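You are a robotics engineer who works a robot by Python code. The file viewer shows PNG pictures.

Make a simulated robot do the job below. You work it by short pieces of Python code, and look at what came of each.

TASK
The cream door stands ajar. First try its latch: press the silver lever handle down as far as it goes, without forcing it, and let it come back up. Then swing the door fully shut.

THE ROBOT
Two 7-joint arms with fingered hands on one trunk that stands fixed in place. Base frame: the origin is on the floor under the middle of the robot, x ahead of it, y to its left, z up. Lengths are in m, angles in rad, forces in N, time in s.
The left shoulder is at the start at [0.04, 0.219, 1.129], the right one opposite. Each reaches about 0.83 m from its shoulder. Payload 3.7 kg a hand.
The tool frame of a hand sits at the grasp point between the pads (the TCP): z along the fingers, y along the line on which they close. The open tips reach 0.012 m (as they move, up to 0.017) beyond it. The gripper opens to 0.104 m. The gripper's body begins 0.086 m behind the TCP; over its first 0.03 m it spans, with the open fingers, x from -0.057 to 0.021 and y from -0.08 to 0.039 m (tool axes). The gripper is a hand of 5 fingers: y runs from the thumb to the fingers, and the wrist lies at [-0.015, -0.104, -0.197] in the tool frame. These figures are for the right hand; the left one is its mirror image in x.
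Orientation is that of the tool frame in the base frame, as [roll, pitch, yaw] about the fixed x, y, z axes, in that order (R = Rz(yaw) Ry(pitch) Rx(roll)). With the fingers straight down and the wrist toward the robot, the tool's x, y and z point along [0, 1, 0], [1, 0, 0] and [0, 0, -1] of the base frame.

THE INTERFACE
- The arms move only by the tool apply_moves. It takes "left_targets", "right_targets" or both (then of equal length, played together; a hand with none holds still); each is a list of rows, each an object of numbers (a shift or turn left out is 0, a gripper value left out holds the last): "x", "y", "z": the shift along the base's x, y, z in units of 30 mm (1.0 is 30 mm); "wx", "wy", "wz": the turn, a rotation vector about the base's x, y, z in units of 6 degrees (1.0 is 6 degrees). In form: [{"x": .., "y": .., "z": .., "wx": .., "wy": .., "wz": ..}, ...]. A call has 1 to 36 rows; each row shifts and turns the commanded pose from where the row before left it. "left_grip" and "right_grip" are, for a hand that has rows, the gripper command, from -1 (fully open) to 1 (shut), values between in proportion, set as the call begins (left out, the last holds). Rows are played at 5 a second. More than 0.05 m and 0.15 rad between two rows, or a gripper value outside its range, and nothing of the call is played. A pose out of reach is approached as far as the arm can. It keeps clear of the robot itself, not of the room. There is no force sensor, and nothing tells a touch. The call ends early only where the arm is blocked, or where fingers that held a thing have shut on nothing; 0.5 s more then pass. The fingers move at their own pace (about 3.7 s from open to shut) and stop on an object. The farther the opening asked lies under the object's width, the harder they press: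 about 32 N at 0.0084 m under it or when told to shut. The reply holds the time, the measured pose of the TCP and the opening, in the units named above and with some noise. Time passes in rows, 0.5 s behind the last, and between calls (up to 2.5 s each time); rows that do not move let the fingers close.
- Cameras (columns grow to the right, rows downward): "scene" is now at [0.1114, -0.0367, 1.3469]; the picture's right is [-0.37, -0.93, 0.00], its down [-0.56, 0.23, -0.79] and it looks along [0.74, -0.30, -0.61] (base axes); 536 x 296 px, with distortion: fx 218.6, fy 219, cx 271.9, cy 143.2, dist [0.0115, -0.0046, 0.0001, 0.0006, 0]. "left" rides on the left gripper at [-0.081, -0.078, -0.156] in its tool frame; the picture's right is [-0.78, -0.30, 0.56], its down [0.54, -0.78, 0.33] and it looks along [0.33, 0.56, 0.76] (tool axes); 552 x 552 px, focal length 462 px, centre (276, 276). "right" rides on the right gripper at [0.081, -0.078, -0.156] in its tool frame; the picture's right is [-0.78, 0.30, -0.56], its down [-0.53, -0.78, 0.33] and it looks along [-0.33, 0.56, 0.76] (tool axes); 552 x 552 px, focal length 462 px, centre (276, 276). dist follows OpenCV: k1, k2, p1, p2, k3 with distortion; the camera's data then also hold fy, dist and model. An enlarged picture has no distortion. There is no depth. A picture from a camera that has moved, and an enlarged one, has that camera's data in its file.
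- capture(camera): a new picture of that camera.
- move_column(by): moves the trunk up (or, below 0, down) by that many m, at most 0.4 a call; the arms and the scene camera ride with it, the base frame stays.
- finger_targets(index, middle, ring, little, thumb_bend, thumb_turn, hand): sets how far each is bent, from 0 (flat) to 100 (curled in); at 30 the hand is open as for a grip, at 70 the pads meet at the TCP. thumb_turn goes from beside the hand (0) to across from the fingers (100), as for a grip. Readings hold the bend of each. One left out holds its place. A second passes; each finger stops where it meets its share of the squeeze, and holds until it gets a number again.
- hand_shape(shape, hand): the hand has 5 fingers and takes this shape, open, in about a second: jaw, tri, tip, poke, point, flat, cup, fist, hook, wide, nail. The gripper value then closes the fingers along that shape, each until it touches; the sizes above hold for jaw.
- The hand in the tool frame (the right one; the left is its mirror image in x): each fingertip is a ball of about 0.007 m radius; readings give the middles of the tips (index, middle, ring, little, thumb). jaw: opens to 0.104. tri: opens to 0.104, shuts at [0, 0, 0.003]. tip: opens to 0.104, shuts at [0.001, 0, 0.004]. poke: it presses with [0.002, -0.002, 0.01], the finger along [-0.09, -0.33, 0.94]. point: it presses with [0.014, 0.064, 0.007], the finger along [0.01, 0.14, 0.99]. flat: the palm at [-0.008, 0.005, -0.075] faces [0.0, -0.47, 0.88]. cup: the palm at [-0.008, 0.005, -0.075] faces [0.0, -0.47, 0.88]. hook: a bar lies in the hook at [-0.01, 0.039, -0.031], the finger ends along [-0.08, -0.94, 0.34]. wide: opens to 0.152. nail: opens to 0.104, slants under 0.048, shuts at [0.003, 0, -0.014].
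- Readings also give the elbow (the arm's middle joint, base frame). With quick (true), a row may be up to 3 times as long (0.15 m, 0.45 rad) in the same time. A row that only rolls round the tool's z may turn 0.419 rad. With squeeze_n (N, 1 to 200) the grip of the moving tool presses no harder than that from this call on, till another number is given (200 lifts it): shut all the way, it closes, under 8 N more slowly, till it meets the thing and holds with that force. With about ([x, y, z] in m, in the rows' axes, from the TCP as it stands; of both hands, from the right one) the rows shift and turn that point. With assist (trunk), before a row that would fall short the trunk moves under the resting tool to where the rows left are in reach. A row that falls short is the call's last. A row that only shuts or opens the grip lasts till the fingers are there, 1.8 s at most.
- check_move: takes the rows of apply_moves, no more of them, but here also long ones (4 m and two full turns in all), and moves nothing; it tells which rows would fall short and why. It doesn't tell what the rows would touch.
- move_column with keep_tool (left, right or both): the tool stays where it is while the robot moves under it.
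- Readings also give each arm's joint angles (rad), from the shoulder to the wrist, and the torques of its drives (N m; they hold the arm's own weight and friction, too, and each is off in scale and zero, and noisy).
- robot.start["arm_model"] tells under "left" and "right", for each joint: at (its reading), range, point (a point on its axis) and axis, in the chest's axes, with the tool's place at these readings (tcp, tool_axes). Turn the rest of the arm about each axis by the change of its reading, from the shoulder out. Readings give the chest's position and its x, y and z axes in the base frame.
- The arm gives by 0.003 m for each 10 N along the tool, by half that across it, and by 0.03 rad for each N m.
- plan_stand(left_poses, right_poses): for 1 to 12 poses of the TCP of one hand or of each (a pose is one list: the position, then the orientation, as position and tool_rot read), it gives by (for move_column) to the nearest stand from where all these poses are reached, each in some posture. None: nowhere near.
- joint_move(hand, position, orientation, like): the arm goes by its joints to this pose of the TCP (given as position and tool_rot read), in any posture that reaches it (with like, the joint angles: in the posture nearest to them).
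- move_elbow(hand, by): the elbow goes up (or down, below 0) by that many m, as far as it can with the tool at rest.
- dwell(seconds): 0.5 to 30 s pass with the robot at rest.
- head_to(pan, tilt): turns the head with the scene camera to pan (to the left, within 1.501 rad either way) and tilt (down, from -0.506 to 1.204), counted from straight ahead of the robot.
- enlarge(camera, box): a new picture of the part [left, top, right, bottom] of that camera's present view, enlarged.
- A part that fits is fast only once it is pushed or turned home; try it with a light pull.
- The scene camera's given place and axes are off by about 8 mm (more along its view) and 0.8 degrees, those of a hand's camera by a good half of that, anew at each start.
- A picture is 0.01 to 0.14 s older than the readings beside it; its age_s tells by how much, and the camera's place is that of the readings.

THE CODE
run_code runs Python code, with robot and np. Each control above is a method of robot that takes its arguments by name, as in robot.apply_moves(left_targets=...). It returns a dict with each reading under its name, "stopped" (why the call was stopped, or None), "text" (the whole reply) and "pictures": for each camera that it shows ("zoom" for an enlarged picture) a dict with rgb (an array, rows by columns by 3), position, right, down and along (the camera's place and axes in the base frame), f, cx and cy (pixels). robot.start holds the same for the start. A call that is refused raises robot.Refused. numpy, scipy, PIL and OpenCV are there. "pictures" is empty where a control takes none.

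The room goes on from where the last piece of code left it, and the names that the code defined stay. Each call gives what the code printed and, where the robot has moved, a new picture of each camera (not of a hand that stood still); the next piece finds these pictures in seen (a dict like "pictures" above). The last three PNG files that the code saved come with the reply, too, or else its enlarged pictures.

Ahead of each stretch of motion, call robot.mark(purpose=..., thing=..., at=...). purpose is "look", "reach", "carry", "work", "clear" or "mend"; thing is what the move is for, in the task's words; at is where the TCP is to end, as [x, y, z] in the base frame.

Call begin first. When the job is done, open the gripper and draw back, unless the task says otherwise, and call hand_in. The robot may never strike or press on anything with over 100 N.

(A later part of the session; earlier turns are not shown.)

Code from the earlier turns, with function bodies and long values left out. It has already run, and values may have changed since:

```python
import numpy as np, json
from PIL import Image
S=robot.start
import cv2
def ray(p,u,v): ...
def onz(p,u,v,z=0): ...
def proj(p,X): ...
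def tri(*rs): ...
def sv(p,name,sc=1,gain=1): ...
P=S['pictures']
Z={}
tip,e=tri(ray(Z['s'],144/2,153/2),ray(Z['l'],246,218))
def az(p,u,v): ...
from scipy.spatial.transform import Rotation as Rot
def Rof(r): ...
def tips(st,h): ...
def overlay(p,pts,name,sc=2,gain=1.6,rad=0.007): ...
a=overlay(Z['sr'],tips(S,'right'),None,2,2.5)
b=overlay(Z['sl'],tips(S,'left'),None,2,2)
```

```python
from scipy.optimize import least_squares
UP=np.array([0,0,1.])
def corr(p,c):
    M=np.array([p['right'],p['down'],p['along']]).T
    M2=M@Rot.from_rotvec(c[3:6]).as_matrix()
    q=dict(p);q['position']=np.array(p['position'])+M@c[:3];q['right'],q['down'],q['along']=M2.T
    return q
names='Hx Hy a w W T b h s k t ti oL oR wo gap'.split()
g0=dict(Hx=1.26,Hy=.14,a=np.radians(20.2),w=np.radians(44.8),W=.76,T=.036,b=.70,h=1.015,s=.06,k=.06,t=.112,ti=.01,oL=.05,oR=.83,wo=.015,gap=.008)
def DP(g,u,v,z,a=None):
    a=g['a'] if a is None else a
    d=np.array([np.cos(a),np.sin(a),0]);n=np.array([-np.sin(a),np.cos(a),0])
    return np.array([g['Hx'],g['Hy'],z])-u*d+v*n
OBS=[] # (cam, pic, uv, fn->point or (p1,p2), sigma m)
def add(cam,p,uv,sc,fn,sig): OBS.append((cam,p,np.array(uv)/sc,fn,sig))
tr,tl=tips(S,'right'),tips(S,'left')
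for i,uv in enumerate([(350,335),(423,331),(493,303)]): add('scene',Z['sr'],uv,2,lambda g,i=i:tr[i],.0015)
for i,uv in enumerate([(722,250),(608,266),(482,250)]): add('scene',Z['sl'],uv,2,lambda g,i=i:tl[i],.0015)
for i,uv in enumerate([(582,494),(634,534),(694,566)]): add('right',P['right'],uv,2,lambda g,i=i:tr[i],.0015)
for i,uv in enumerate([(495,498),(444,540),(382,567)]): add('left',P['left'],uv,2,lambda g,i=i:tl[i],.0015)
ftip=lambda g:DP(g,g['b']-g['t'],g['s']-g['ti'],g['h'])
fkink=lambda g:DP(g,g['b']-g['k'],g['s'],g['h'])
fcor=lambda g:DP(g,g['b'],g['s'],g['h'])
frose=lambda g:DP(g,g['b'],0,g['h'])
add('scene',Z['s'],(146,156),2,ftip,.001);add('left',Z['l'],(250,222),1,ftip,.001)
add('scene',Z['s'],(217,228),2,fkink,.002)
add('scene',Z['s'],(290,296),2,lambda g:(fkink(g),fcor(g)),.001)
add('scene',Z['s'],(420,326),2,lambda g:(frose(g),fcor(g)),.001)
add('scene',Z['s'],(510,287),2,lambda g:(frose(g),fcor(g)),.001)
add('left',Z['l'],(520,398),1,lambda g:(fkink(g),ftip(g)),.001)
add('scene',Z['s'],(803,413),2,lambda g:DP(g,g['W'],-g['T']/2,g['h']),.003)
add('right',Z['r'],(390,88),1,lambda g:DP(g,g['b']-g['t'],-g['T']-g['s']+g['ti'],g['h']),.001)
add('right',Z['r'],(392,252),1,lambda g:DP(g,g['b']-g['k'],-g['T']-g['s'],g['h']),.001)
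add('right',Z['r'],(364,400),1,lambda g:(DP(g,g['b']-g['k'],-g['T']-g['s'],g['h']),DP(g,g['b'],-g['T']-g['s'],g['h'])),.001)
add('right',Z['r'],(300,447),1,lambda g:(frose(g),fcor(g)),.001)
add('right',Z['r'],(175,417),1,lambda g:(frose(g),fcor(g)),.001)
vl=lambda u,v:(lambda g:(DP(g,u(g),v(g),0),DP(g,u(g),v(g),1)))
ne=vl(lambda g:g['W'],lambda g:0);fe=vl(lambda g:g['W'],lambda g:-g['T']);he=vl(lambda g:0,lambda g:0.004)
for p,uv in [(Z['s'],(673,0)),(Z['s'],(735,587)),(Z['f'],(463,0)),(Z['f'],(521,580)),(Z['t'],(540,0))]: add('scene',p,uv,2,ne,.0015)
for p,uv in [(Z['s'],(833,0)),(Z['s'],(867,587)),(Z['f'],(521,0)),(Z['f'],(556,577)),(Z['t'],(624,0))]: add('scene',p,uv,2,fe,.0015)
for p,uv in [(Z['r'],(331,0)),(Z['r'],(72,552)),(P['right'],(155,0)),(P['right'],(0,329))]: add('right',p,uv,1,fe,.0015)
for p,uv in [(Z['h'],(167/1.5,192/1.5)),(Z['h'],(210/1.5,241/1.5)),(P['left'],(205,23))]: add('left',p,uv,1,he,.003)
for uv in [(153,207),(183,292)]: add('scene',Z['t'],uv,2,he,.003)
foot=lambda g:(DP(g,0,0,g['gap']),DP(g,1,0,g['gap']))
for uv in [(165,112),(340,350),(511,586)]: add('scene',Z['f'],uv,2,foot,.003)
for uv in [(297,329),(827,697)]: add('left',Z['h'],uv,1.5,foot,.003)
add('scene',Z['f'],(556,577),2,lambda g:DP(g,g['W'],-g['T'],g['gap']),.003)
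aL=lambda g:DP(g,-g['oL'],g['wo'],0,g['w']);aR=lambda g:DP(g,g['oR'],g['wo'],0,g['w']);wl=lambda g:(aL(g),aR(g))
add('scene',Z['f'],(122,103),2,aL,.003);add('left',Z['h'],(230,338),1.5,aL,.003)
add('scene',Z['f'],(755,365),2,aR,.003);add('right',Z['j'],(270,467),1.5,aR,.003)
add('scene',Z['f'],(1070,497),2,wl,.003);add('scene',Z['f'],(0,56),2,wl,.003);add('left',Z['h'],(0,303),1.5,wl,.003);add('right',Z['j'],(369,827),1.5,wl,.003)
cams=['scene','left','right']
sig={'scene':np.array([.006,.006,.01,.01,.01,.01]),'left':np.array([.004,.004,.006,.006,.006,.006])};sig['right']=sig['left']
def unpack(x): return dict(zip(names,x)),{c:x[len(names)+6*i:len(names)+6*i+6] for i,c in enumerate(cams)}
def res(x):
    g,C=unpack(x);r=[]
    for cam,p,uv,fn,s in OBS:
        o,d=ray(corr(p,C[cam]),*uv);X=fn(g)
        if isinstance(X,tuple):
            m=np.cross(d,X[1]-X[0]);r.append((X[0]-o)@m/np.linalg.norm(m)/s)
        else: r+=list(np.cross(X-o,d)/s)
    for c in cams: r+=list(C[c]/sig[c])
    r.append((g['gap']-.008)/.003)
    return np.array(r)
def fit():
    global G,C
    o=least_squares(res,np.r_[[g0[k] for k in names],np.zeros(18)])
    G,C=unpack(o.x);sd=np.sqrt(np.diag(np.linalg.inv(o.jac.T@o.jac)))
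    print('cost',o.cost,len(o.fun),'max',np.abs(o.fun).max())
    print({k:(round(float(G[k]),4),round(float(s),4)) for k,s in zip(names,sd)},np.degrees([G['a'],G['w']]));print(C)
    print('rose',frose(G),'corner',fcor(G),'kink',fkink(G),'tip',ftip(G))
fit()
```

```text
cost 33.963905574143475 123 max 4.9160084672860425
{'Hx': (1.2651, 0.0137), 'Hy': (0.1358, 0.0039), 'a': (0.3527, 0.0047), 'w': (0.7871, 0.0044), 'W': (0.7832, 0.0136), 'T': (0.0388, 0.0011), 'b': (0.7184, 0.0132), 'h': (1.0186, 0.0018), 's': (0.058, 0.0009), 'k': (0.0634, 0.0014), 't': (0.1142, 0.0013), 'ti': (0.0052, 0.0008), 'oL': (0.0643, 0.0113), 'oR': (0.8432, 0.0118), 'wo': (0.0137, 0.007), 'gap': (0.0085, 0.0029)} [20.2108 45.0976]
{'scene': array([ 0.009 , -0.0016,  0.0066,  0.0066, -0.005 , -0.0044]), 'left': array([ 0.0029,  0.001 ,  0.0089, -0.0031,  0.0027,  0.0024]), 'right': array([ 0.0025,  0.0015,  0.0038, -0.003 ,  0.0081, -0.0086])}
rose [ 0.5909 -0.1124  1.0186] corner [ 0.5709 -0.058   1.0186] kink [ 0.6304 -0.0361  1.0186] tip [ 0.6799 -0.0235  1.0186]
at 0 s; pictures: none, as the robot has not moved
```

```python
AM=S['arm_model']['right']
CH=np.array(S['chest position']);CA=np.array(S['chest axes']).T
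def fk(q,AM=AM):
    R=np.eye(3);t=np.zeros(3);pts=[];axs=[]
    for i in range(7):
        p=np.array(AM['point'][i]);a=np.array(AM['axis'][i]);a=a/np.linalg.norm(a)
        pts.append(R@p+t);axs.append(R@a)
        Ri=Rot.from_rotvec(a*(q[i]-AM['at'][i])).as_matrix()
        t=t+R@(p-Ri@p);R=R@Ri
    return CH+R@np.array(AM['tcp'])+t,R@np.array(AM['tool_axes']).T,CH+np.array(pts),np.array(axs)
RG=np.array(AM['range'])
def ik(p,R,q0,w=0.02,qn=None):
    qn=q0 if qn is None else qn
    def f(q):
        a,B,_,_=fk(q);return np.r_[(a-p)*10,Rot.from_matrix(B@R.T).as_rotvec()*2,w*(q-qn)]
    o=least_squares(f,np.clip(q0,RG[:,0]+.03,RG[:,1]-.03),bounds=(RG[:,0]+.02,RG[:,1]-.02));return o.x,np.linalg.norm(o.fun[:6])
def dn(a): return np.array([np.cos(a),np.sin(a),0]),np.array([-np.sin(a),np.cos(a),0])
d,n=dn(G['a'])
def rv(ax,deg): return Rot.from_rotvec(np.array(ax)*np.radians(deg)).as_matrix()
def Rg(psi,phi):
    z=np.array([np.cos(np.radians(psi)),np.sin(np.radians(psi)),0]);R=np.array([np.cross(UP,z),UP,z]).T
    return rv(d,phi)@R
def about(p,R,c,M): return c+M@(p-c),M@R
H=np.array([G['Hx'],G['Hy'],0])
p0=np.array(S['right_position']);R0=Rof(S['right_tool_rot']);q0=np.array(S['right_joint angles'])
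from scipy.interpolate import CubicSpline
from scipy.spatial.transform import Slerp,RotationSpline
def slerp(Ra,Rb,t): return Rot.from_rotvec(Rot.from_matrix(Rb@Ra.T).as_rotvec()*t).as_matrix()@Ra
def rows(p,R,path):
    out=[]
    for a,B in path:
        s=(a-p)/.03;w=np.degrees(Rot.from_matrix(B@R.T).as_rotvec())/6
        out.append(dict(zip(['x','y','z','wx','wy','wz'],map(float,np.r_[s,w]))));p,R=a,B
    return out
for psi,phi in [(-42,0),(-42,15),(-35,10),(-48,10)]:
    R=Rg(psi,phi);bar=DP(G,G['b']-.083,.056,G['h']);p=bar+R[:,2]*.008
    print('--',psi,phi,R[:,2])
    way=[(np.array([.46,-.24,1.08]),slerp(R0,Rg(0,0),.5)),(np.array([.46,-.12,1.01]),slerp(R0,Rg(0,0),.8)),(np.array([.52,.01,1.02]),Rg(psi*.6,phi)),(p-.07*R[:,2],R),(p,R),about(p,R,frose(G),rv(n,25)),about(p,R,frose(G),rv(n,50)),(p,R),about(p,R,H,rv(UP,12)),about(p,R,H,rv(UP,25))]
    q=q0
    for a,B in way:
        q,e=ik(a,B,q);pts=fk(q)[2];print(np.round(q,2),round(e,3),'elb',pts[3].round(2),'wr',pts[5].round(2))
    print(robot.check_move(right_targets=rows(p0,R0,way))['text'])
```

```text
-- -42 0 [ 0.7431 -0.6691  0.    ]
[ 1.32  1.32 -1.17  2.49 -2.79  1.18 -1.8 ] 0.201 elb [ 0.14 -0.52  1.11] wr [ 0.27 -0.26  1.16]
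[-0.11  0.31 -0.07  2.4  -2.84  0.39 -2.98] 0.795 elb [ 0.03 -0.31  0.83] wr [ 0.26 -0.24  0.99]
[ 0.18  0.17 -0.35  1.88 -2.84 -0.15 -2.98] 2.117 elb [ 0.12 -0.27  0.82] wr [ 0.37 -0.16  0.93]
[ 0.92 -0.38 -0.01  0.05 -2.84 -1.69 -2.98] 2.397 elb [ 0.29 -0.1   0.97] wr [0.5  0.01 0.8 ]
[ 0.98 -0.25 -0.1   0.05 -2.84 -1.52 -2.98] 2.218 elb [ 0.31 -0.14  0.98] wr [ 0.54 -0.07  0.82]
[ 1.03 -0.1  -0.52  0.05 -2.84 -1.16 -2.98] 2.54 elb [ 0.32 -0.18  0.98] wr [ 0.57 -0.15  0.83]
[ 1.63 -0.12 -2.24  1.32 -2.84  1.78 -1.69] 0.001 elb [ 0.35 -0.17  1.14] wr [0.43 0.06 0.97]
[ 1.5  -0.38 -2.55  0.75 -2.84  1.95 -1.03] 0.126 elb [ 0.33 -0.09  1.09] wr [0.49 0.09 0.93]
[ 1.66 -0.08 -2.55  1.05 -2.84  1.81 -0.78] 0.438 elb [ 0.36 -0.18  1.14] wr [ 0.52 -0.03  0.95]
[ 1.52  0.   -2.55  0.51 -2.84  1.26 -0.74] 0.929 elb [ 0.36 -0.21  1.1 ] wr [ 0.62 -0.14  0.98]
right hand would fall short: row 1, 2, 3, 4, 5, 8, 9, 10 (row 1: joint 4 at its end (1 is at the shoulder); short by 0.016 m and 0.087 rad; another posture of the arm reaches the last pose; with assist the robot looks for a place from which the rows are in reach)
right fingertips at the last pose, as now bent (base frame): [[0.789, -0.272, 1.077], [0.785, -0.288, 1.078], [0.776, -0.303, 1.078], [0.754, -0.312, 1.075], [0.786, -0.277, 0.96]]
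-- -42 15 [ 0.7327 -0.6408 -0.229 ]
[ 1.32  1.32 -1.17  2.49 -2.79  1.18 -1.8 ] 0.201 elb [ 0.14 -0.52  1.11] wr [ 0.27 -0.26  1.16]
[-0.11  0.31 -0.07  2.4  -2.84  0.39 -2.98] 0.795 elb [ 0.03 -0.31  0.83] wr [ 0.26 -0.24  0.99]
[ 0.07 -0.07 -0.28  1.85 -2.84 -0.21 -2.98] 2.013 elb [ 0.08 -0.19  0.82] wr [ 0.35 -0.12  0.9 ]
[ 0.33 -0.15 -0.21  1.47 -2.84 -0.38 -2.98] 2.477 elb [ 0.16 -0.17  0.84] wr [ 0.44 -0.1   0.9 ]
[ 0.98 -0.34  0.1   0.05 -2.84 -1.49 -2.98] 2.169 elb [ 0.3  -0.12  0.98] wr [ 0.53 -0.02  0.82]
[ 0.99 -0.17 -0.28  0.05 -2.84 -1.15 -2.98] 2.637 elb [ 0.31 -0.16  0.97] wr [ 0.55 -0.11  0.81]
[ 1.52 -0.13 -2.    1.13 -2.84  1.85 -1.79] 0.001 elb [ 0.35 -0.16  1.11] wr [0.45 0.09 0.99]
[ 1.51 -0.35 -2.35  0.76 -2.84  1.94 -0.99] 0.0 elb [ 0.33 -0.1   1.1 ] wr [0.49 0.1  0.96]
[ 1.71 -0.02 -2.55  1.17 -2.84  1.75 -0.66] 0.031 elb [ 0.36 -0.2   1.16] wr [ 0.52 -0.05  0.96]
[ 1.68  0.13 -2.55  0.84 -2.84  1.23 -0.66] 0.574 elb [ 0.36 -0.25  1.15] wr [ 0.6  -0.16  1.  ]
right hand would fall short: row 1, 2, 3, 4, 5, 6, 7, 10 (row 1: joint 4 at its end (1 is at the shoulder); short by 0.016 m and 0.087 rad; another posture of the arm reaches the last pose; with assist the robot looks for a place from which the rows are in reach)
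right fingertips at the last pose, as now bent (base frame): [[0.799, -0.282, 1.073], [0.795, -0.299, 1.072], [0.786, -0.314, 1.07], [0.764, -0.323, 1.071], [0.775, -0.266, 0.959]]
-- -35 10 [ 0.8148 -0.5619 -0.1426]
[ 1.32  1.32 -1.17  2.49 -2.79  1.18 -1.8 ] 0.201 elb [ 0.14 -0.52  1.11] wr [ 0.27 -0.26  1.16]
[-0.11  0.31 -0.07  2.4  -2.84  0.39 -2.98] 0.795 elb [ 0.03 -0.31  0.83] wr [ 0.26 -0.24  0.99]
[ 0.11  0.02 -0.31  1.86 -2.84 -0.19 -2.98] 1.914 elb [ 0.09 -0.22  0.82] wr [ 0.36 -0.13  0.91]
[ 0.34 -0.04 -0.27  1.53 -2.84 -0.33 -2.98] 2.263 elb [ 0.16 -0.2   0.84] wr [ 0.44 -0.12  0.9 ]
[ 0.51 -0.06 -0.22  1.19 -2.84 -0.54 -2.98] 2.081 elb [ 0.21 -0.2   0.86] wr [ 0.5  -0.13  0.88]
[ 0.78  0.34 -0.55  1.67 -2.84  0.79 -2.98] 2.026 elb [ 0.27 -0.32  0.93] wr [ 0.47 -0.17  1.07]
[ 1.58 -0.05 -2.05  1.32 -2.84  1.78 -1.69] 0.001 elb [ 0.36 -0.19  1.13] wr [0.44 0.06 1.  ]
[ 1.57 -0.31 -2.47  0.91 -2.84  1.94 -0.88] 0.0 elb [ 0.34 -0.11  1.11] wr [0.48 0.08 0.94]
[ 1.73 -0.02 -2.55  1.2  -2.84  1.74 -0.64] 0.309 elb [ 0.35 -0.2   1.16] wr [ 0.51 -0.05  0.97]
[ 1.67  0.11 -2.55  0.82 -2.84  1.22 -0.63] 0.856 elb [ 0.36 -0.24  1.15] wr [ 0.6  -0.16  1.01]
right hand would fall short: row 1, 2, 3, 4, 5, 6, 7, 8, 9, 10 (row 1: joint 4 at its end (1 is at the shoulder); short by 0.016 m and 0.087 rad; another posture of the arm reaches the last pose; with assist the robot looks for a place from which the rows are in reach)
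right fingertips at the last pose, as now bent (base frame): [[0.795, -0.277, 1.075], [0.794, -0.294, 1.074], [0.787, -0.31, 1.073], [0.765, -0.322, 1.072], [0.779, -0.269, 0.959]]
-- -48 10 [ 0.6643 -0.7299 -0.1612]
[ 1.32  1.32 -1.17  2.49 -2.79  1.18 -1.8 ] 0.201 elb [ 0.14 -0.52  1.11] wr [ 0.27 -0.26  1.16]
[-0.11  0.31 -0.07  2.4  -2.84  0.39 -2.98] 0.795 elb [ 0.03 -0.31  0.83] wr [ 0.26 -0.24  0.99]
[ 0.09 -0.   -0.29  1.86 -2.84 -0.2  -2.98] 2.163 elb [ 0.09 -0.21  0.82] wr [ 0.36 -0.13  0.91]
[ 0.94 -0.38  0.05  0.05 -2.84 -1.64 -2.98] 2.543 elb [ 0.29 -0.1   0.97] wr [0.51 0.01 0.81]
[ 0.97 -0.33  0.11  0.05 -2.84 -1.54 -2.98] 2.35 elb [ 0.3  -0.12  0.98] wr [ 0.53 -0.03  0.82]
[ 1.   -0.14 -0.35  0.05 -2.84 -1.17 -2.98] 2.779 elb [ 0.31 -0.17  0.98] wr [ 0.56 -0.13  0.82]
[ 1.52 -0.19 -2.11  1.08 -2.84  1.86 -1.82] 0.001 elb [ 0.35 -0.14  1.11] wr [0.45 0.09 0.97]
[ 1.48 -0.38 -2.41  0.67 -2.84  1.95 -1.08] 0.095 elb [ 0.33 -0.09  1.09] wr [0.5  0.1  0.95]
[ 1.64 -0.07 -2.55  1.03 -2.84  1.8  -0.78] 0.046 elb [ 0.36 -0.19  1.14] wr [ 0.53 -0.04  0.95]
[ 1.6   0.07 -2.55  0.69 -2.84  1.29 -0.73] 0.551 elb [ 0.36 -0.23  1.12] wr [ 0.61 -0.15  0.99]
right hand would fall short: row 1, 2, 3, 4, 5, 6, 7, 8, 10 (row 1: joint 4 at its end (1 is at the shoulder); short by 0.016 m and 0.087 rad; another posture of the arm reaches the last pose; with assist the robot looks for a place from which the rows are in reach)
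right fingertips at the last pose, as now bent (base frame): [[0.796, -0.28, 1.074], [0.79, -0.296, 1.074], [0.78, -0.31, 1.074], [0.757, -0.316, 1.074], [0.779, -0.271, 0.959]]
at 0 s; pictures: scene
```

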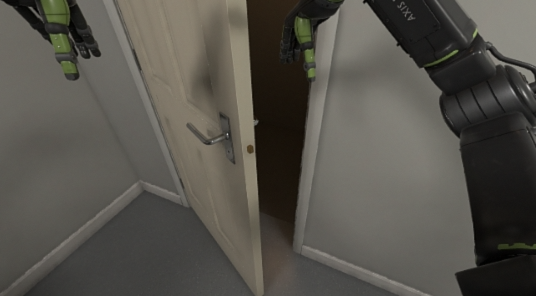

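```python
rng=np.random.default_rng(0)
mid=RG.mean(1);half=(RG[:,1]-RG[:,0])/2
def ikm(p,R,q0,w=0.01):
    def f(q):
        a,B,_,_=fk(q);m=np.minimum(q-RG[:,0],RG[:,1]-q)
        return np.r_[(a-p)*30,Rot.from_matrix(B@R.T).as_rotvec()*6,w*(q-q0),0.2*np.maximum(0,.7-m)**2]
    o=least_squares(f,np.clip(q0,RG[:,0]+.03,RG[:,1]-.03),bounds=(RG[:,0]+.01,RG[:,1]-.01),max_nfev=40);q=o.x
    return q,np.linalg.norm(o.fun[:6]),np.minimum(q-RG[:,0],RG[:,1]-q).min()
for psi,phi in [(-35,0),(-35,20),(-35,40),(-35,60),(-25,30),(-25,50)]:
    R=Rg(psi,phi);bar=DP(G,G['b']-.08,.056,G['h']);p=bar+R[:,2]*.008
    pr=about(p,R,frose(G),rv(n,48))
    way=[(p-.07*R[:,2],R),(p,R),pr,about(p,R,H,rv(UP,25)),about(*pr,H,rv(UP,25))]
    for nm,qs in [('same',np.array([1.6,0,-1.8,1.1,-2.5,1.7,-1.5])),('flip',np.array([0.9,-.1,-.8,1.1,-0.8,-1.6,1.5]))]:
        print('--',psi,phi,nm);q=qs
        for a,B in way:
            q,e,m=ikm(a,B,q);pts=fk(q)[2];print(np.round(q,2),round(e,3),round(m,2),'elb',pts[3].round(2),'wr',pts[5].round(2))
```

```text
-- -35 0 same
[ 1.59 -0.39 -2.55  1.   -2.85  2.   -0.97] 1.063 0.01 elb [ 0.33 -0.09  1.12] wr [0.44 0.1  0.93]
[ 1.57 -0.33 -2.56  0.93 -2.85  1.97 -0.93] 0.379 0.01 elb [ 0.34 -0.11  1.11] wr [0.48 0.07 0.93]
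[ 1.76 -0.14 -2.38  1.43 -2.69  1.69 -1.46] 0.003 0.17 elb [ 0.35 -0.16  1.18] wr [0.42 0.04 0.98]
[ 1.6   0.05 -2.56  0.67 -2.85  1.28 -0.67] 3.212 0.01 elb [ 0.36 -0.23  1.12] wr [ 0.61 -0.15  0.99]
[ 1.87  0.36 -2.56  1.1  -2.85  0.59 -1.57] 2.39 0.01 elb [ 0.33 -0.32  1.2 ] wr [ 0.57 -0.24  1.06]
-- -35 0 flip
[ 0.83 -0.18 -1.17  1.05 -1.53 -1.65  1.5 ] 0.002 0.22 elb [ 0.27 -0.15  0.93] wr [0.43 0.1  0.91]
[ 0.95 -0.13 -1.21  0.88 -1.39 -1.6   1.66] 0.002 0.27 elb [ 0.3  -0.16  0.95] wr [0.48 0.06 0.91]
[ 0.89  0.05 -1.16  1.43 -0.79 -1.51  0.73] 0.0 0.45 elb [ 0.29 -0.22  0.94] wr [0.42 0.04 0.98]
[ 1.04  0.35 -1.08  0.67 -1.68 -0.95  2.62] 0.002 0.38 elb [ 0.31 -0.31  0.99] wr [ 0.59 -0.26  0.91]
[ 1.08  0.69 -1.2   1.17 -0.79 -0.39  1.35] 0.001 1.09 elb [ 0.27 -0.41  1.02] wr [ 0.54 -0.31  0.98]
-- -35 20 same
[ 1.83 -0.39 -2.45  1.22 -2.44  2.   -0.69] 0.384 0.01 elb [ 0.32 -0.09  1.19] wr [0.42 0.12 1.  ]
[ 1.64 -0.3  -2.41  0.99 -2.69  1.92 -0.79] 0.005 0.09 elb [ 0.34 -0.11  1.14] wr [0.47 0.09 0.97]
[ 1.71 -0.17 -2.2   1.22 -2.49  1.74 -1.49] 0.002 0.23 elb [ 0.35 -0.15  1.16] wr [0.45 0.08 1.02]
[ 1.75  0.19 -2.56  0.96 -2.85  1.16 -0.56] 1.856 0.01 elb [ 0.35 -0.27  1.17] wr [ 0.59 -0.18  1.02]
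[ 1.85  0.36 -2.56  1.15 -2.85  0.74 -1.38] 0.717 0.01 elb [ 0.33 -0.32  1.2 ] wr [ 0.57 -0.24  1.04]
-- -35 20 flip
[ 0.87 -0.24 -1.06  1.17 -1.31 -1.73  1.48] 0.003 0.16 elb [ 0.28 -0.13  0.94] wr [0.42 0.13 0.99]
[ 0.97 -0.17 -1.11  0.99 -1.15 -1.67  1.67] 0.002 0.23 elb [ 0.3  -0.15  0.96] wr [0.47 0.09 0.97]
[ 0.94 -0.14 -1.02  1.21 -0.75 -1.7   0.82] 0.001 0.27 elb [ 0.3  -0.16  0.95] wr [0.45 0.08 1.02]
[ 0.89  0.35 -0.64  1.02 -1.32 -0.61  2.09] 0.001 0.75 elb [ 0.28 -0.32  0.95] wr [ 0.57 -0.24  0.97]
[ 1.04  0.57 -0.98  1.2  -0.23 -0.69  0.79] 0.001 0.97 elb [ 0.28 -0.38  1.  ] wr [ 0.55 -0.26  1.02]
-- -35 40 same
[ 1.92 -0.3  -2.26  1.27 -2.27  1.94 -0.58] 0.005 0.07 elb [ 0.32 -0.11  1.22] wr [0.42 0.12 1.07]
[ 1.74 -0.23 -2.24  1.09 -2.5   1.84 -0.67] 0.003 0.16 elb [ 0.34 -0.13  1.17] wr [0.47 0.09 1.03]
[ 1.67 -0.23 -2.08  0.94 -2.3   1.77 -1.51] 0.003 0.17 elb [ 0.34 -0.13  1.15] wr [0.49 0.1  1.06]
[ 1.86  0.31 -2.56  1.12 -2.85  0.93 -0.46] 0.61 0.01 elb [ 0.34 -0.31  1.2 ] wr [ 0.57 -0.22  1.05]
[ 1.74  0.42 -2.22  1.07 -2.62  0.86 -1.69] 0.003 0.24 elb [ 0.33 -0.33  1.17] wr [ 0.58 -0.22  1.06]
-- -35 40 flip
[ 0.93 -0.28 -0.92  1.27 -1.1  -1.81  1.48] 0.003 0.12 elb [ 0.29 -0.12  0.96] wr [0.42 0.12 1.07]
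[ 1.01 -0.2  -0.99  1.08 -0.91 -1.73  1.69] 0.002 0.2 elb [ 0.31 -0.14  0.98] wr [0.47 0.09 1.03]
[ 1.11 -0.26 -0.97  0.94 -0.54 -1.87  1.02] 0.003 0.14 elb [ 0.32 -0.12  1.  ] wr [0.49 0.1  1.06]
[ 0.95  0.39 -0.64  1.16 -0.56 -0.71  1.58] 0.0 0.79 elb [ 0.29 -0.33  0.97] wr [ 0.56 -0.24  1.03]
[ 1.11  0.4  -0.86  1.07 -0.09 -1.    0.7 ] 0.0 0.8 elb [ 0.31 -0.33  1.01] wr [ 0.58 -0.22  1.06]
-- -35 60 same
[ 2.05 -0.16 -2.16  1.36 -2.05  1.76 -0.48] 0.002 0.24 elb [ 0.32 -0.15  1.26] wr [0.43 0.09 1.14]
[ 1.82 -0.13 -2.1   1.16 -2.29  1.72 -0.57] 0.002 0.27 elb [ 0.34 -0.16  1.2 ] wr [0.48 0.08 1.09]
[ 1.63 -0.33 -1.96  0.55 -2.15  1.78 -1.57] 0.007 0.07 elb [ 0.33 -0.1   1.14] wr [0.54 0.1  1.1 ]
[ 1.81  0.51 -2.2   1.13 -2.69  0.73 -0.81] 0.005 0.17 elb [ 0.32 -0.36  1.19] wr [ 0.57 -0.25  1.09]
[ 1.65  0.28 -1.98  0.72 -2.27  1.03 -2.01] 0.0 0.59 elb [ 0.35 -0.29  1.15] wr [ 0.62 -0.2   1.1 ]
-- -35 60 flip
[ 0.99 -0.31 -0.73  1.36 -0.88 -1.89  1.5 ] 0.004 0.1 elb [ 0.3  -0.11  0.98] wr [0.43 0.09 1.14]
[ 1.06 -0.2  -0.86  1.16 -0.66 -1.8   1.74] 0.002 0.2 elb [ 0.31 -0.14  0.99] wr [0.48 0.08 1.09]
[ 1.55 -0.31 -1.7   0.55  0.69 -1.85  1.51] 0.011 0.09 elb [ 0.34 -0.1   1.12] wr [0.54 0.1  1.1 ]
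[ 1.47  0.59 -1.51  1.13  0.26 -0.85  1.91] 0.0 0.99 elb [ 0.31 -0.38  1.1 ] wr [ 0.57 -0.25  1.09]
[ 1.52  0.31 -1.6   0.72  0.58 -1.12  1.01] 0.0 0.69 elb [ 0.35 -0.3   1.12] wr [ 0.62 -0.2   1.1 ]
-- -25 30 same
[ 1.89 -0.29 -2.38  1.44 -2.46  2.   -0.45] 0.006 0.01 elb [ 0.33 -0.12  1.21] wr [0.4  0.09 1.02]
[ 1.74 -0.22 -2.38  1.21 -2.65  1.85 -0.55] 0.004 0.15 elb [ 0.34 -0.14  1.17] wr [0.46 0.07 0.99]
[ 1.75 -0.09 -2.13  1.28 -2.41  1.67 -1.34] 0.001 0.31 elb [ 0.35 -0.17  1.18] wr [0.46 0.07 1.05]
[ 1.84  0.27 -2.56  1.07 -2.85  0.98 -0.44] 1.986 0.01 elb [ 0.34 -0.29  1.2 ] wr [ 0.58 -0.2   1.05]
[ 1.82  0.5  -2.38  1.16 -2.85  0.61 -1.39] 0.14 0.01 elb [ 0.32 -0.36  1.19] wr [ 0.56 -0.27  1.05]
-- -25 30 flip
[ 0.81 -0.14 -1.02  1.43 -1.2  -1.66  1.53] 0.001 0.26 elb [ 0.27 -0.16  0.92] wr [0.4  0.09 1.01]
[ 0.94 -0.08 -1.09  1.21 -1.04 -1.6   1.75] 0.001 0.32 elb [ 0.3  -0.18  0.95] wr [0.46 0.07 0.99]
[ 0.95 -0.12 -0.93  1.28 -0.63 -1.72  0.93] 0.001 0.28 elb [ 0.3  -0.16  0.96] wr [0.46 0.07 1.05]
[ 0.88  0.41 -0.6   1.09 -1.05 -0.44  2.05] 0.0 0.81 elb [ 0.28 -0.34  0.95] wr [ 0.56 -0.27  0.99]
[ 1.14  0.59 -1.05  1.17  0.1  -0.73  0.79] 0.0 1.0 elb [ 0.29 -0.38  1.03] wr [ 0.56 -0.27  1.05]
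-- -25 50 same
[ 2.01 -0.18 -2.25  1.52 -2.27  1.84 -0.31] 0.003 0.17 elb [ 0.32 -0.15  1.25] wr [0.4  0.08 1.08]
[ 1.81 -0.13 -2.22  1.28 -2.48  1.75 -0.43] 0.002 0.26 elb [ 0.35 -0.16  1.19] wr [0.46 0.07 1.05]
[ 1.74 -0.15 -2.06  1.04 -2.16  1.7  -1.3 ] 0.002 0.25 elb [ 0.35 -0.16  1.17] wr [0.5  0.08 1.08]
[ 1.91  0.38 -2.56  1.14 -2.85  0.72 -0.32] 0.788 0.01 elb [ 0.33 -0.33  1.21] wr [ 0.57 -0.25  1.07]
[ 1.71  0.47 -2.07  1.01 -2.42  0.8  -1.8 ] 0.0 0.45 elb [ 0.33 -0.35  1.16] wr [ 0.59 -0.24  1.08]
-- -25 50 flip
[ 0.85 -0.19 -0.87  1.52 -1.   -1.75  1.56] 0.002 0.21 elb [ 0.28 -0.14  0.94] wr [0.4  0.08 1.08]
[ 0.96 -0.11 -0.96  1.28 -0.81 -1.68  1.8 ] 0.001 0.29 elb [ 0.3  -0.17  0.96] wr [0.46 0.07 1.05]
[ 1.09 -0.22 -0.87  1.04 -0.47 -1.88  1.15] 0.003 0.13 elb [ 0.32 -0.13  1.  ] wr [0.5  0.08 1.08]
[ 0.91  0.37 -0.46  1.17 -0.25 -0.59  1.38] 0.0 0.78 elb [ 0.29 -0.33  0.96] wr [ 0.56 -0.27  1.05]
[ 1.12  0.35 -0.68  1.01  0.04 -1.04  0.64] 0.0 0.76 elb [ 0.32 -0.32  1.01] wr [ 0.59 -0.24  1.08]
at 0 s; pictures: none, as the robot has not moved
```

```python
from scipy.interpolate import BSpline
HP=np.array([(0.008,0.06,0.005,.012),(-0.028,0.06,0.003,.012),(-0.045,0.058,-0.018,.012),(0.008,0.062,-0.03,.014),(0,-0.06,0.006,.012),(0.005,0.02,0.008,.01),(-0.028,0.02,0.005,.01),(-0.04,0.02,-0.08,.022),(0.005,0.02,-0.08,.022),(0.081,-0.078,-0.156,.04),(-0.015,-0.04,-0.12,.05),(-0.015,-0.104,-0.197,.06)])
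def body(q):
    p,R,pts,_=fk(q);X=p+HP[:,:3]@R.T;r=HP[:,3]
    F=np.array([pts[3]+(pts[5]-pts[3])*t for t in (0,.33,.66)])
    return np.vstack([X,F]),np.r_[r,.07,.06,.06]
def segd(X,a,b):
    t=np.clip((X-a)@(b-a)/((b-a)@(b-a)),0,1);return np.linalg.norm(X-a-t[:,None]*(b-a),axis=1)
pl=np.array(S['left_position']);Rl=Rof(S['left_tool_rot']);LX=pl+(HP[:,:3]*[-1,1,1])@Rl.T
def clear(X,r,a=None):
    a=G['a'] if a is None else a
    d,n=dn(a);u=-(X-H)@d;v=(X-H)@n
    du=u-(G['W']+.012);dv=np.abs(v+G['T']/2)-G['T']/2
    door=np.hypot(np.maximum(du,0),np.maximum(dv,0))+np.minimum(np.maximum(du,dv),0)-r
    c1=DP(G,G['b'],G['s'],G['h'],a);c2=DP(G,G['b'],-G['T']-G['s'],G['h'],a)
    lev=np.minimum(np.minimum(segd(X,c1,c2),segd(X,c1,c1+d*.115)),segd(X,c2,c2+d*.115))-.009-r
    wall=(X-H)@dn(G['w'])[1]-.02-r
    lh=(np.linalg.norm(X[:,None]-LX[None],axis=2)-HP[:,3][None]).min(1)-r
    tor=np.linalg.norm(np.maximum(np.abs(X-[0,0,1.0])-[.13,.13,.45],0),axis=1)-r
    return np.array([door.min(),lev.min(),wall.min(),lh.min(),tor.min()])
PSI,PHI=-36,18
RG0=Rg(PSI,PHI);bar=DP(G,G['b']-.08,.056,G['h']);PG=bar+RG0[:,2]*.008
PPRE=PG-.07*RG0[:,2]
qpre,e,m=ikm(PPRE,RG0,np.array([0.87,-.24,-1.06,1.17,-1.31,-1.73,1.48]));print(PPRE,qpre,e,m)
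N=28;ts=np.linspace(0,1,N+1);kn=np.r_[0,0,0,0,1/3,2/3,1,1,1,1]
def traj(x): return BSpline(kn,np.vstack([q0,x.reshape(4,7),qpre]),3)(ts)
def cost(x):
    Q=traj(x);r=[(np.diff(Q,axis=0)*[1,1,1,1,.6,.6,.6]).ravel()];PP=[];RR=[]
    for i,q in enumerate(Q):
        c=clear(*body(q));want=np.array([.05,.04,.05,.05,.05])
        r.append(20*np.maximum(0,want-c));r.append(5*np.maximum(0,.15-np.minimum(q-RG[:,0],RG[:,1]-q)))
        a,B,_,_=fk(q);PP.append(a);RR.append(B)
    r.append(6*np.diff(PP,axis=0).ravel());r.append(1.0*np.diff(RR,axis=0).ravel())
    return np.concatenate(r)
xi=np.array([[1.5,.9,-1,2.0,-1.8,1.5,-2],[.8,.8,-.9,2.35,-1.6,.7,-1],[.1,.3,-.8,2.2,-1.5,-.3,.3],[.5,-.1,-1,1.6,-1.3,-1.3,1.2]]).ravel()
import time;t0=time.time()
o=least_squares(cost,xi,max_nfev=25);print(o.cost,time.time()-t0)
Q=traj(o.x)
for q in Q[::2]:
    a,B,pts,_=fk(q);print(q.round(2),a.round(3),'z',B[:,2].round(2),'x',B[:,0].round(2),clear(*body(q)).round(3))
```

```text
[0.5974 0.0019 1.0346] [ 0.8729 -0.2489 -1.0735  1.1305 -1.3356 -1.728   1.4821] 0.0028419811041344905 0.1524868174077937
1.8419381909609411 6.814462184906006
[ 1.82  0.8  -1.03  1.54 -1.86  1.8  -2.51] [ 0.523 -0.266  1.197] z [ 0. -0. -1.] x [-0.  1. -0.] [0.046 0.166 0.137 0.131 0.251]
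[ 1.78  0.92 -1.    1.63 -1.6   1.81 -2.13] [ 0.477 -0.25   1.177] z [-0.14  0.33 -0.93] x [0.22 0.93 0.29] [0.059 0.154 0.179 0.157 0.257]
[ 1.69  1.03 -0.97  1.75 -1.37  1.7  -1.78] [ 0.443 -0.223  1.162] z [-0.2   0.62 -0.76] x [0.43 0.75 0.5 ] [0.05  0.152 0.213 0.186 0.258]
[ 1.56  1.13 -0.95  1.87 -1.19  1.49 -1.48] [ 0.423 -0.187  1.152] z [-0.19  0.85 -0.49] x [0.63 0.49 0.6 ] [0.05  0.149 0.216 0.212 0.238]
[ 1.43  1.19 -0.95  1.99 -1.08  1.21 -1.19] [ 0.416 -0.146  1.148] z [-0.1   0.98 -0.18] x [0.8  0.19 0.56] [0.05  0.139 0.224 0.217 0.239]
[ 1.29  1.2  -0.98  2.09 -1.04  0.87 -0.93] [ 0.423 -0.106  1.141] z [0.04 0.99 0.13] x [ 0.91 -0.09  0.4 ] [0.051 0.12  0.22  0.194 0.226]
[ 1.16  1.15 -1.04  2.18 -1.08  0.51 -0.69] [ 0.435 -0.068  1.131] z [0.21 0.89 0.41] x [ 0.95 -0.29  0.14] [0.069 0.106 0.23  0.176 0.207]
[ 1.04  1.04 -1.12  2.22 -1.18  0.13 -0.45] [ 0.446 -0.037  1.125] z [0.38 0.69 0.62] x [ 0.92 -0.37 -0.15] [0.054 0.11  0.229 0.15  0.177]
[ 0.94  0.88 -1.21  2.21 -1.3  -0.24 -0.22] [ 0.454 -0.018  1.124] z [0.53 0.4  0.75] x [ 0.85 -0.3  -0.44] [0.049 0.117 0.236 0.124 0.149]
[ 0.86  0.69 -1.27  2.14 -1.43 -0.59  0.03] [ 0.465 -0.009  1.121] z [0.65 0.08 0.76] x [ 0.76 -0.09 -0.64] [0.06  0.116 0.254 0.094 0.129]
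[ 0.81  0.47 -1.3   1.99 -1.54 -0.91  0.28] [ 0.482 -0.002  1.112] z [ 0.73 -0.2   0.65] x [ 0.68  0.2  -0.7 ] [0.073 0.097 0.285 0.075 0.114]
[ 0.78  0.25 -1.3   1.79 -1.6  -1.17  0.55] [0.504 0.008 1.098] z [ 0.78 -0.42  0.47] x [ 0.63  0.47 -0.62] [0.084 0.059 0.326 0.072 0.108]
[ 0.78  0.04 -1.25  1.56 -1.6  -1.4   0.83] [0.531 0.017 1.082] z [ 0.8  -0.54  0.24] x [ 0.59  0.69 -0.42] [0.1   0.038 0.37  0.083 0.091]
[ 0.81 -0.14 -1.18  1.33 -1.52 -1.58  1.14] [0.562 0.018 1.062] z [ 0.81 -0.58 -0.  ] x [ 0.58  0.8  -0.15] [0.104 0.046 0.375 0.094 0.075]
[ 0.87 -0.25 -1.07  1.13 -1.34 -1.73  1.48] [0.597 0.002 1.035] z [ 0.8  -0.55 -0.26] x [0.6  0.78 0.17] [0.057 0.017 0.323 0.128 0.078]
at 0 s; pictures: none, as the robot has not moved
```

```python
kn=np.r_[0,0,0,0,.25,.5,.75,1,1,1,1]
def traj(x): return BSpline(kn,np.vstack([q0,x.reshape(5,7),qpre]),3)(ts)
def cost(x,wr,wp):
    Q=traj(x);r=[(np.diff(Q,axis=0)*[1,1,1,1,.7,.7,.7]).ravel()];PP=[];RR=[]
    for i,q in enumerate(Q):
        c=clear(*body(q));want=np.array([.045,.035,.05,.05,.05])
        r.append(30*np.maximum(0,want-c));r.append(5*np.maximum(0,.15-np.minimum(q-RG[:,0],RG[:,1]-q)))
        a,B,_,_=fk(q);PP.append(a);RR.append(B)
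    r.append(wp*np.diff(PP,axis=0).ravel());r.append(wr*np.diff(RR,axis=0).ravel())
    return np.concatenate(r)
xi=np.array([[1.5,.9,-1,1.9,-1.8,1.7,-2.3],[.9,1.,-.9,2.3,-1.6,1.1,-1.8],[.1,.6,-.7,2.3,-1.5,.1,-.5],[.1,.1,-.9,2,-1.5,-.8,.6],[.5,-.2,-1,1.5,-1.3,-1.5,1.3]]).ravel()
def tail():
    R=RG0;p=PG
    return [(p,R)]+[about(p,R,frose(G),rv(n,a)) for a in (16,32,48,24,0)]+[about(p,R,H,rv(UP,a)) for a in (8,16,25.5)]
SOL={}
for wr,wp in [(4,12),(2.5,10)]:
    o=least_squares(cost,xi,max_nfev=40,args=(wr,wp));print(o.cost)
    Q=traj(o.x);SOL[wr]=Q
    for q in Q[::2]:
        a,B,pts,_=fk(q);print(q.round(2),a.round(3),'z',B[:,2].round(2),'x',B[:,0].round(2),clear(*body(q)).round(3),pts[3].round(2))
    way=[fk(q)[:2] for q in Q[2::2]]+tail()
    r=robot.check_move(right_targets=rows(p0,R0,way));print(r['text'],[k for k in r])
```

```text
18.451906322814715
[ 1.82  0.8  -1.03  1.54 -1.86  1.8  -2.51] [ 0.523 -0.266  1.197] z [ 0. -0. -1.] x [-0.  1. -0.] [0.046 0.166 0.137 0.131 0.251] [ 0.26 -0.44  1.2 ]
[ 1.86  0.88 -1.05  1.52 -1.48  1.84 -2.29] [ 0.467 -0.246  1.197] z [-0.23  0.29 -0.93] x [0.08 0.96 0.28] [0.05  0.171 0.185 0.157 0.264] [ 0.24 -0.45  1.2 ]
[ 1.73  0.89 -0.91  1.48 -1.21  1.87 -2.04] [ 0.43  -0.218  1.205] z [-0.44  0.57 -0.7 ] x [0.23 0.82 0.53] [0.045 0.185 0.175 0.186 0.249] [ 0.25 -0.46  1.18]
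[ 1.52  0.85 -0.68  1.48 -1.01  1.85 -1.77] [ 0.408 -0.187  1.218] z [-0.56  0.74 -0.36] x [0.42 0.63 0.65] [0.048 0.2   0.153 0.207 0.228] [ 0.26 -0.45  1.13]
[ 1.28  0.75 -0.43  1.57 -0.89  1.75 -1.47] [ 0.388 -0.15   1.236] z [-0.61  0.79  0.  ] x [0.6  0.45 0.66] [0.062 0.209 0.155 0.191 0.214] [ 0.27 -0.43  1.08]
[ 1.05  0.61 -0.22  1.74 -0.83  1.55 -1.17] [ 0.364 -0.115  1.262] z [-0.56  0.75  0.36] x [0.76 0.29 0.58] [0.051 0.232 0.185 0.16  0.199] [ 0.28 -0.4   1.02]
[ 0.87  0.47 -0.1   1.95 -0.86  1.27 -0.86] [ 0.346 -0.09   1.292] z [-0.4   0.62  0.68] x [0.91 0.16 0.39] [0.044 0.243 0.231 0.135 0.178] [ 0.27 -0.36  0.96]
[ 0.73  0.35 -0.11  2.14 -0.98  0.9  -0.58] [ 0.344 -0.073  1.32 ] z [-0.15  0.41  0.9 ] x [0.99 0.09 0.12] [0.046 0.212 0.28  0.111 0.159] [ 0.26 -0.33  0.92]
[ 0.67  0.27 -0.28  2.27 -1.19  0.46 -0.34] [ 0.356 -0.054  1.335] z [0.11 0.16 0.98] x [ 0.99  0.09 -0.13] [0.052 0.184 0.326 0.086 0.134] [ 0.25 -0.3   0.9 ]
[ 0.65  0.22 -0.53  2.3  -1.44 -0.01 -0.1 ] [ 0.371 -0.041  1.331] z [ 0.33 -0.11  0.94] x [ 0.93  0.19 -0.3 ] [0.083 0.16  0.343 0.068 0.103] [ 0.24 -0.28  0.89]
[ 0.65  0.16 -0.78  2.22 -1.68 -0.48  0.15] [ 0.394 -0.035  1.302] z [ 0.49 -0.35  0.79] x [ 0.86  0.36 -0.37] [0.111 0.151 0.357 0.053 0.086] [ 0.24 -0.26  0.89]
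[ 0.67  0.06 -0.94  2.01 -1.83 -0.91  0.45] [ 0.435 -0.028  1.249] z [ 0.62 -0.54  0.57] x [ 0.78  0.54 -0.33] [0.088 0.152 0.378 0.054 0.079] [ 0.25 -0.22  0.89]
[ 0.7  -0.07 -1.    1.7  -1.86 -1.27  0.78] [ 0.492 -0.017  1.179] z [ 0.7  -0.64  0.31] x [ 0.71  0.68 -0.2 ] [0.085 0.107 0.384 0.049 0.062] [ 0.25 -0.18  0.9 ]
[ 0.76 -0.19 -1.02  1.38 -1.7  -1.55  1.13] [ 0.548 -0.006  1.103] z [ 0.76 -0.64  0.03] x [ 0.64  0.76 -0.02] [0.087 0.034 0.368 0.08  0.061] [ 0.26 -0.14  0.91]
[ 0.87 -0.25 -1.07  1.13 -1.34 -1.73  1.48] [0.597 0.002 1.035] z [ 0.8  -0.55 -0.26] x [0.6  0.78 0.17] [0.057 0.017 0.323 0.128 0.078] [ 0.28 -0.12  0.94]
every row is in reach
right fingertips at the last pose, as now bent (base frame): [[0.802, -0.289, 1.072], [0.8, -0.306, 1.07], [0.793, -0.322, 1.068], [0.771, -0.333, 1.068], [0.775, -0.27, 0.96]] ['stopped', 'text', 'every row is in reach', 'right fingertips at the last pose, as now bent (base frame)', 'pictures']
8.053223752104131
[ 1.82  0.8  -1.03  1.54 -1.86  1.8  -2.51] [ 0.523 -0.266  1.197] z [ 0. -0. -1.] x [-0.  1. -0.] [0.046 0.166 0.137 0.131 0.251] [ 0.26 -0.44  1.2 ]
[ 1.77  0.86 -0.95  1.54 -1.58  1.86 -2.24] [ 0.479 -0.249  1.19 ] z [-0.19  0.32 -0.93] x [0.14 0.95 0.3 ] [0.057 0.162 0.177 0.158 0.266] [ 0.25 -0.45  1.19]
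[ 1.64  0.91 -0.82  1.53 -1.33  1.86 -1.96] [ 0.447 -0.227  1.19 ] z [-0.34  0.62 -0.71] x [0.33 0.78 0.52] [0.044 0.168 0.175 0.196 0.265] [ 0.24 -0.46  1.16]
[ 1.45  0.93 -0.66  1.56 -1.12  1.78 -1.67] [ 0.427 -0.201  1.197] z [-0.41  0.83 -0.39] x [0.54 0.56 0.63] [0.047 0.175 0.155 0.228 0.248] [ 0.24 -0.47  1.12]
[ 1.24  0.9  -0.5   1.66 -0.98  1.61 -1.39] [ 0.417 -0.163  1.206] z [-0.39  0.92 -0.04] x [0.73 0.33 0.6 ] [0.045 0.175 0.159 0.202 0.242] [ 0.24 -0.46  1.08]
[ 1.02  0.85 -0.38  1.83 -0.93  1.33 -1.11] [ 0.41  -0.118  1.216] z [-0.28  0.91  0.3 ] x [0.87 0.12 0.47] [0.058 0.172 0.189 0.168 0.242] [ 0.23 -0.45  1.03]
[ 0.82  0.77 -0.32  2.01 -0.96  0.99 -0.84] [ 0.406 -0.08   1.228] z [-0.1  0.8  0.6] x [ 0.97 -0.06  0.24] [0.055 0.179 0.218 0.139 0.223] [ 0.22 -0.44  0.98]
[ 0.67  0.67 -0.35  2.17 -1.07  0.62 -0.58] [ 0.411 -0.057  1.236] z [0.13 0.57 0.81] x [ 0.99 -0.16 -0.05] [0.045 0.159 0.256 0.108 0.191] [ 0.21 -0.41  0.94]
[ 0.58  0.58 -0.49  2.25 -1.27  0.23 -0.31] [ 0.424 -0.045  1.234] z [0.35 0.29 0.89] x [ 0.94 -0.14 -0.32] [0.044 0.129 0.293 0.086 0.15 ] [ 0.2  -0.39  0.91]
[ 0.56  0.47 -0.68  2.24 -1.49 -0.16 -0.05] [ 0.438 -0.038  1.222] z [ 0.51 -0.    0.86] x [ 0.86  0.   -0.51] [0.054 0.107 0.315 0.069 0.116] [ 0.21 -0.35  0.89]
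[ 0.58  0.34 -0.87  2.12 -1.69 -0.55  0.23] [ 0.455 -0.029  1.199] z [ 0.62 -0.26  0.74] x [ 0.78  0.23 -0.58] [0.067 0.1   0.336 0.057 0.099] [ 0.22 -0.31  0.88]
[ 0.62  0.17 -1.    1.9  -1.8  -0.93  0.52] [ 0.482 -0.018  1.165] z [ 0.7  -0.47  0.54] x [ 0.72  0.48 -0.51] [0.069 0.117 0.364 0.05  0.084] [ 0.23 -0.26  0.88]
[ 0.68 -0.02 -1.06  1.61 -1.8  -1.28  0.82] [ 0.518 -0.004  1.122] z [ 0.75 -0.6   0.29] x [ 0.67  0.67 -0.33] [0.085 0.053 0.374 0.057 0.065] [ 0.25 -0.2   0.89]
[ 0.76 -0.17 -1.07  1.33 -1.65 -1.56  1.14] [0.556 0.004 1.076] z [ 0.78 -0.63  0.01] x [ 0.63  0.77 -0.09] [0.094 0.034 0.37  0.091 0.062] [ 0.26 -0.15  0.91]
[ 0.87 -0.25 -1.07  1.13 -1.34 -1.73  1.48] [0.597 0.002 1.035] z [ 0.8  -0.55 -0.26] x [0.6  0.78 0.17] [0.057 0.017 0.323 0.128 0.078] [ 0.28 -0.12  0.94]
every row is in reach
right fingertips at the last pose, as now bent (base frame): [[0.802, -0.289, 1.072], [0.8, -0.306, 1.07], [0.793, -0.322, 1.068], [0.771, -0.333, 1.068], [0.775, -0.27, 0.96]] ['stopped', 'text', 'every row is in reach', 'right fingertips at the last pose, as now bent (base frame)', 'pictures']
at 0 s; pictures: scene
```

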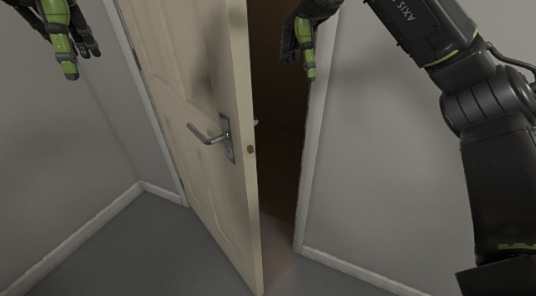

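```python
def cr(cam,p,uv,sc=1): return ray(corr(p,C[cam]),uv[0]/sc,uv[1]/sc)
for nm,a,b in [('PIP',(341,157),(644,443)),('DIP',(329,272),(589,464)),('tip',(350,335),(582,494)),('thIP',(598,389),(440,995))]:
    X,e=tri(cr('scene',Z['sr'],a,2),cr('right',P['right'],b,2));print(nm,R0.T@(X-p0),np.round(e,4))
for nm,a,b in [('DIP',(716,157),(488,469)),('tip',(722,250),(495,498)),('thIP',(472,292),(630,1003))]:
    X,e=tri(cr('scene',Z['sl'],a,2),cr('left',P['left'],b,2));print('L',nm,Rl.T@(X-pl),np.round(e,4))
AL=S['arm_model']['left'];ql0=np.array(S['left_joint angles'])
def ikl(p,R,q0,w=0.01,A=AL):
    def f(q):
        a,B,_,_=fk(q,A);m=np.minimum(q-RG[:,0],RG[:,1]-q)
        return np.r_[(a-p)*30,Rot.from_matrix(B@R.T).as_rotvec()*6,w*(q-q0),0.2*np.maximum(0,.7-m)**2]
    o=least_squares(f,np.clip(q0,RG[:,0]+.03,RG[:,1]-.03),bounds=(RG[:,0]+.01,RG[:,1]-.01),max_nfev=40);q=o.x
    return q,np.linalg.norm(o.fun[:6]),np.minimum(q-RG[:,0],RG[:,1]-q).min()
for psi,phi in [(-70,10),(-70,20)]:
    R=Rg(psi,phi);bar=DP(G,G['b']-.068,.057,G['h']);p=bar-R@np.array([0,.043,-.008])
    pre=p+.03*n+.035*UP
    way=[(pl+(pre-pl)*t,slerp(Rl,R,t)) for t in (.25,.5,.75,1)]+[(p,R)]+[about(p,R,frose(G),rv(n,a)) for a in (25,50)]
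    q=ql0
    for a,B in way:
        q,e,m=ikl(a,B,q);pts=fk(q,AL)[2];print(np.round(q,2),round(e,3),round(m,2),a.round(3),'elb',pts[3].round(2),'wr',pts[5].round(2))
    print(robot.check_move(left_targets=rows(pl,Rl,way))['text'])
```

```text
PIP [ 0.015   0.0456 -0.0355] [0. 0.]
DIP [ 0.013   0.0552 -0.0107] [0.0001 0.0001]
tip [0.0053 0.0601 0.0044] [0.0002 0.0002]
thIP [ 0.0093 -0.0548 -0.0189] [0.0006 0.0006]
L DIP [-0.0138  0.0519 -0.0141] [0.0008 0.0008]
L tip [-0.0065  0.0574  0.0011] [0. 0.]
L thIP [-0.0097 -0.0535 -0.0204] [0.0009 0.0009]
[ 1.88  0.63 -1.35  1.65  1.25 -1.17  0.92] 0.0 0.83 [0.575 0.073 1.179] elb [0.29 0.39 1.22] wr [0.43 0.16 1.33]
[ 1.54  0.77 -1.29  1.81  0.93 -0.6   0.91] 0.0 0.71 [0.592 0.046 1.122] elb [0.28 0.43 1.13] wr [0.44 0.19 1.2 ]
[ 1.27  0.73 -1.34  1.6   0.76  0.12  0.76] 0.0 0.91 [0.608 0.019 1.066] elb [0.28 0.41 1.06] wr [0.49 0.21 1.07]
[ 1.17  0.42 -1.45  0.96  0.56  0.96  0.82] 0.0 0.82 [ 0.625 -0.008  1.01 ] elb [0.32 0.33 1.02] wr [0.57 0.2  0.94]
[ 1.14  0.27 -1.47  0.74  0.54  1.06  0.82] 0.0 0.67 [ 0.635 -0.036  0.975] elb [0.32 0.28 1.  ] wr [0.58 0.17 0.91]
[ 1.02  0.37 -1.42  1.04  0.74  0.78  0.91] 0.0 0.77 [ 0.612 -0.044  0.95 ] elb [0.3  0.31 0.97] wr [0.52 0.15 0.88]
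[ 0.87  0.44 -1.28  1.34  1.01  0.47  0.89] 0.0 0.84 [ 0.581 -0.056  0.938] elb [0.27 0.34 0.94] wr [0.47 0.13 0.88]
every row is in reach
left fingertips at the last pose, as now bent (base frame): [[0.622, -0.053, 0.982], [0.634, -0.05, 0.97], [0.644, -0.043, 0.958], [0.646, -0.021, 0.946], [0.536, -0.063, 0.904]]
[ 1.9   0.62 -1.36  1.62  1.29 -1.2   0.87] 0.0 0.8 [0.575 0.075 1.179] elb [0.29 0.39 1.22] wr [0.44 0.16 1.33]
[ 1.61  0.76 -1.33  1.76  1.1  -0.66  0.77] 0.0 0.75 [0.591 0.05  1.123] elb [0.28 0.42 1.14] wr [0.45 0.19 1.22]
[ 1.56  0.75 -1.66  1.61  0.91  0.13  0.79] 0.0 0.91 [0.606 0.025 1.067] elb [0.28 0.42 1.12] wr [0.49 0.21 1.1 ]
[ 1.37  0.51 -1.73  1.09  0.71  0.85  0.82] 0.0 0.83 [ 0.622 -0.001  1.01 ] elb [0.32 0.35 1.07] wr [0.56 0.21 0.98]
[ 1.3   0.38 -1.73  0.93  0.71  0.91  0.8 ] 0.0 0.78 [ 0.633 -0.029  0.975] elb [0.33 0.32 1.05] wr [0.57 0.18 0.94]
[ 1.24  0.43 -1.72  1.1   0.88  0.75  0.97] 0.0 0.84 [ 0.609 -0.037  0.951] elb [0.32 0.33 1.03] wr [0.53 0.17 0.92]
[ 1.17  0.5  -1.67  1.32  1.1   0.56  1.07] 0.0 0.9 [ 0.579 -0.049  0.939] elb [0.3  0.35 1.02] wr [0.49 0.15 0.91]
every row is in reach
left fingertips at the last pose, as now bent (base frame): [[0.621, -0.056, 0.98], [0.632, -0.053, 0.968], [0.643, -0.046, 0.956], [0.648, -0.024, 0.947], [0.532, -0.045, 0.905]]
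at 0 s; pictures: scene
```

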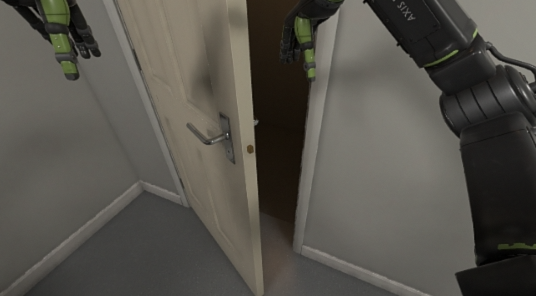

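```python
def ease(N):
    t=np.arange(1,N+1)/N;return 0.5-0.5*np.cos(np.pi*t)
CMD={'left':(pl.copy(),Rl.copy()),'right':(p0.copy(),R0.copy())}
LOG=[]
def go(left=None,right=None,**kw):
    a={}
    if left is not None: a['left_targets']=rows(*CMD['left'],left)
    if right is not None: a['right_targets']=rows(*CMD['right'],right)
    r=robot.apply_moves(**a,**kw);LOG.append(r)
    print('t',r['t'],'stopped',r['stopped'])
    for h,w in (('left',left),('right',right)):
        if w is not None:
            CMD[h]=w[-1]
            print(h,r[h+'_position'],'err mm',((np.array(r[h+'_position'])-w[-1][0])*1000).round(1),'deg',np.degrees(Rot.from_matrix(Rof(r[h+'_tool_rot'])@w[-1][1].T).as_rotvec()).round(2))
            print(' q',r[h+'_joint angles'],'tau',r[h+'_joint torques'],'bend',r[h+'_bend'],'elbow',r[h+'_elbow'])
    return r
RL=Rg(np.degrees(G['a'])-90,25);BT=np.array([0,.0364,-.0126])
bar=DP(G,G['b']-.070,.057,G['h']);PL=bar-RL@BT
pre=PL+.015*n+.025*UP
ctrl=pre+.05*n+.07*UP
way=[((1-t)**2*pl+2*t*(1-t)*ctrl+t*t*pre,slerp(Rl,RL,t)) for t in ease(18)]
HL=HP[[0,1,2,3,4,7,8,9,10,11]]
for a,B in way[3::2]: print(a.round(3),clear(a+(HL[:,:3]*[-1,1,1])@B.T,HL[:,3])[:2].round(3))
ck=robot.check_move(left_targets=rows(pl,Rl,way));print(ck['text'])
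assert 'every row is in reach' in ck['text']
robot.mark(purpose='reach',thing='silver lever handle',at=[float(v) for v in PL])
r=go(left=way)
```

```text
[0.571 0.084 1.199] [0.133 0.186]
[0.584 0.066 1.161] [0.118 0.149]
[0.597 0.046 1.118] [0.09  0.109]
[0.61  0.026 1.078] [0.066 0.075]
[0.619 0.008 1.046] [0.05  0.048]
[ 0.626 -0.006  1.023] [0.04 0.03]
[ 0.629 -0.014  1.01 ] [0.035 0.022]
[ 0.63  -0.017  1.005] [0.034 0.02 ]
every row is in reach
left fingertips at the last pose, as now bent (base frame): [[0.634, -0.043, 1.059], [0.65, -0.039, 1.06], [0.665, -0.03, 1.063], [0.673, -0.007, 1.068], [0.622, 0.006, 0.954]]
t 4.9 stopped None
left [0.6286, -0.0143, 1.0085] err mm [-1.8  2.6  3.2] deg [ 0.23  0.02 -0.1 ]
 q [0.904, 0.288, -0.616, 1.105, 2.313, -0.813, -1.47] tau [15.08, -0.51, 2.97, 5.86, 1.03, 0.34, -0.07] bend [30.0, 30.0, 30.0, 30.0, 30.0, 97.0] elbow [0.2907, 0.298, 0.9527]
at 5 s; pictures: scene, left
```

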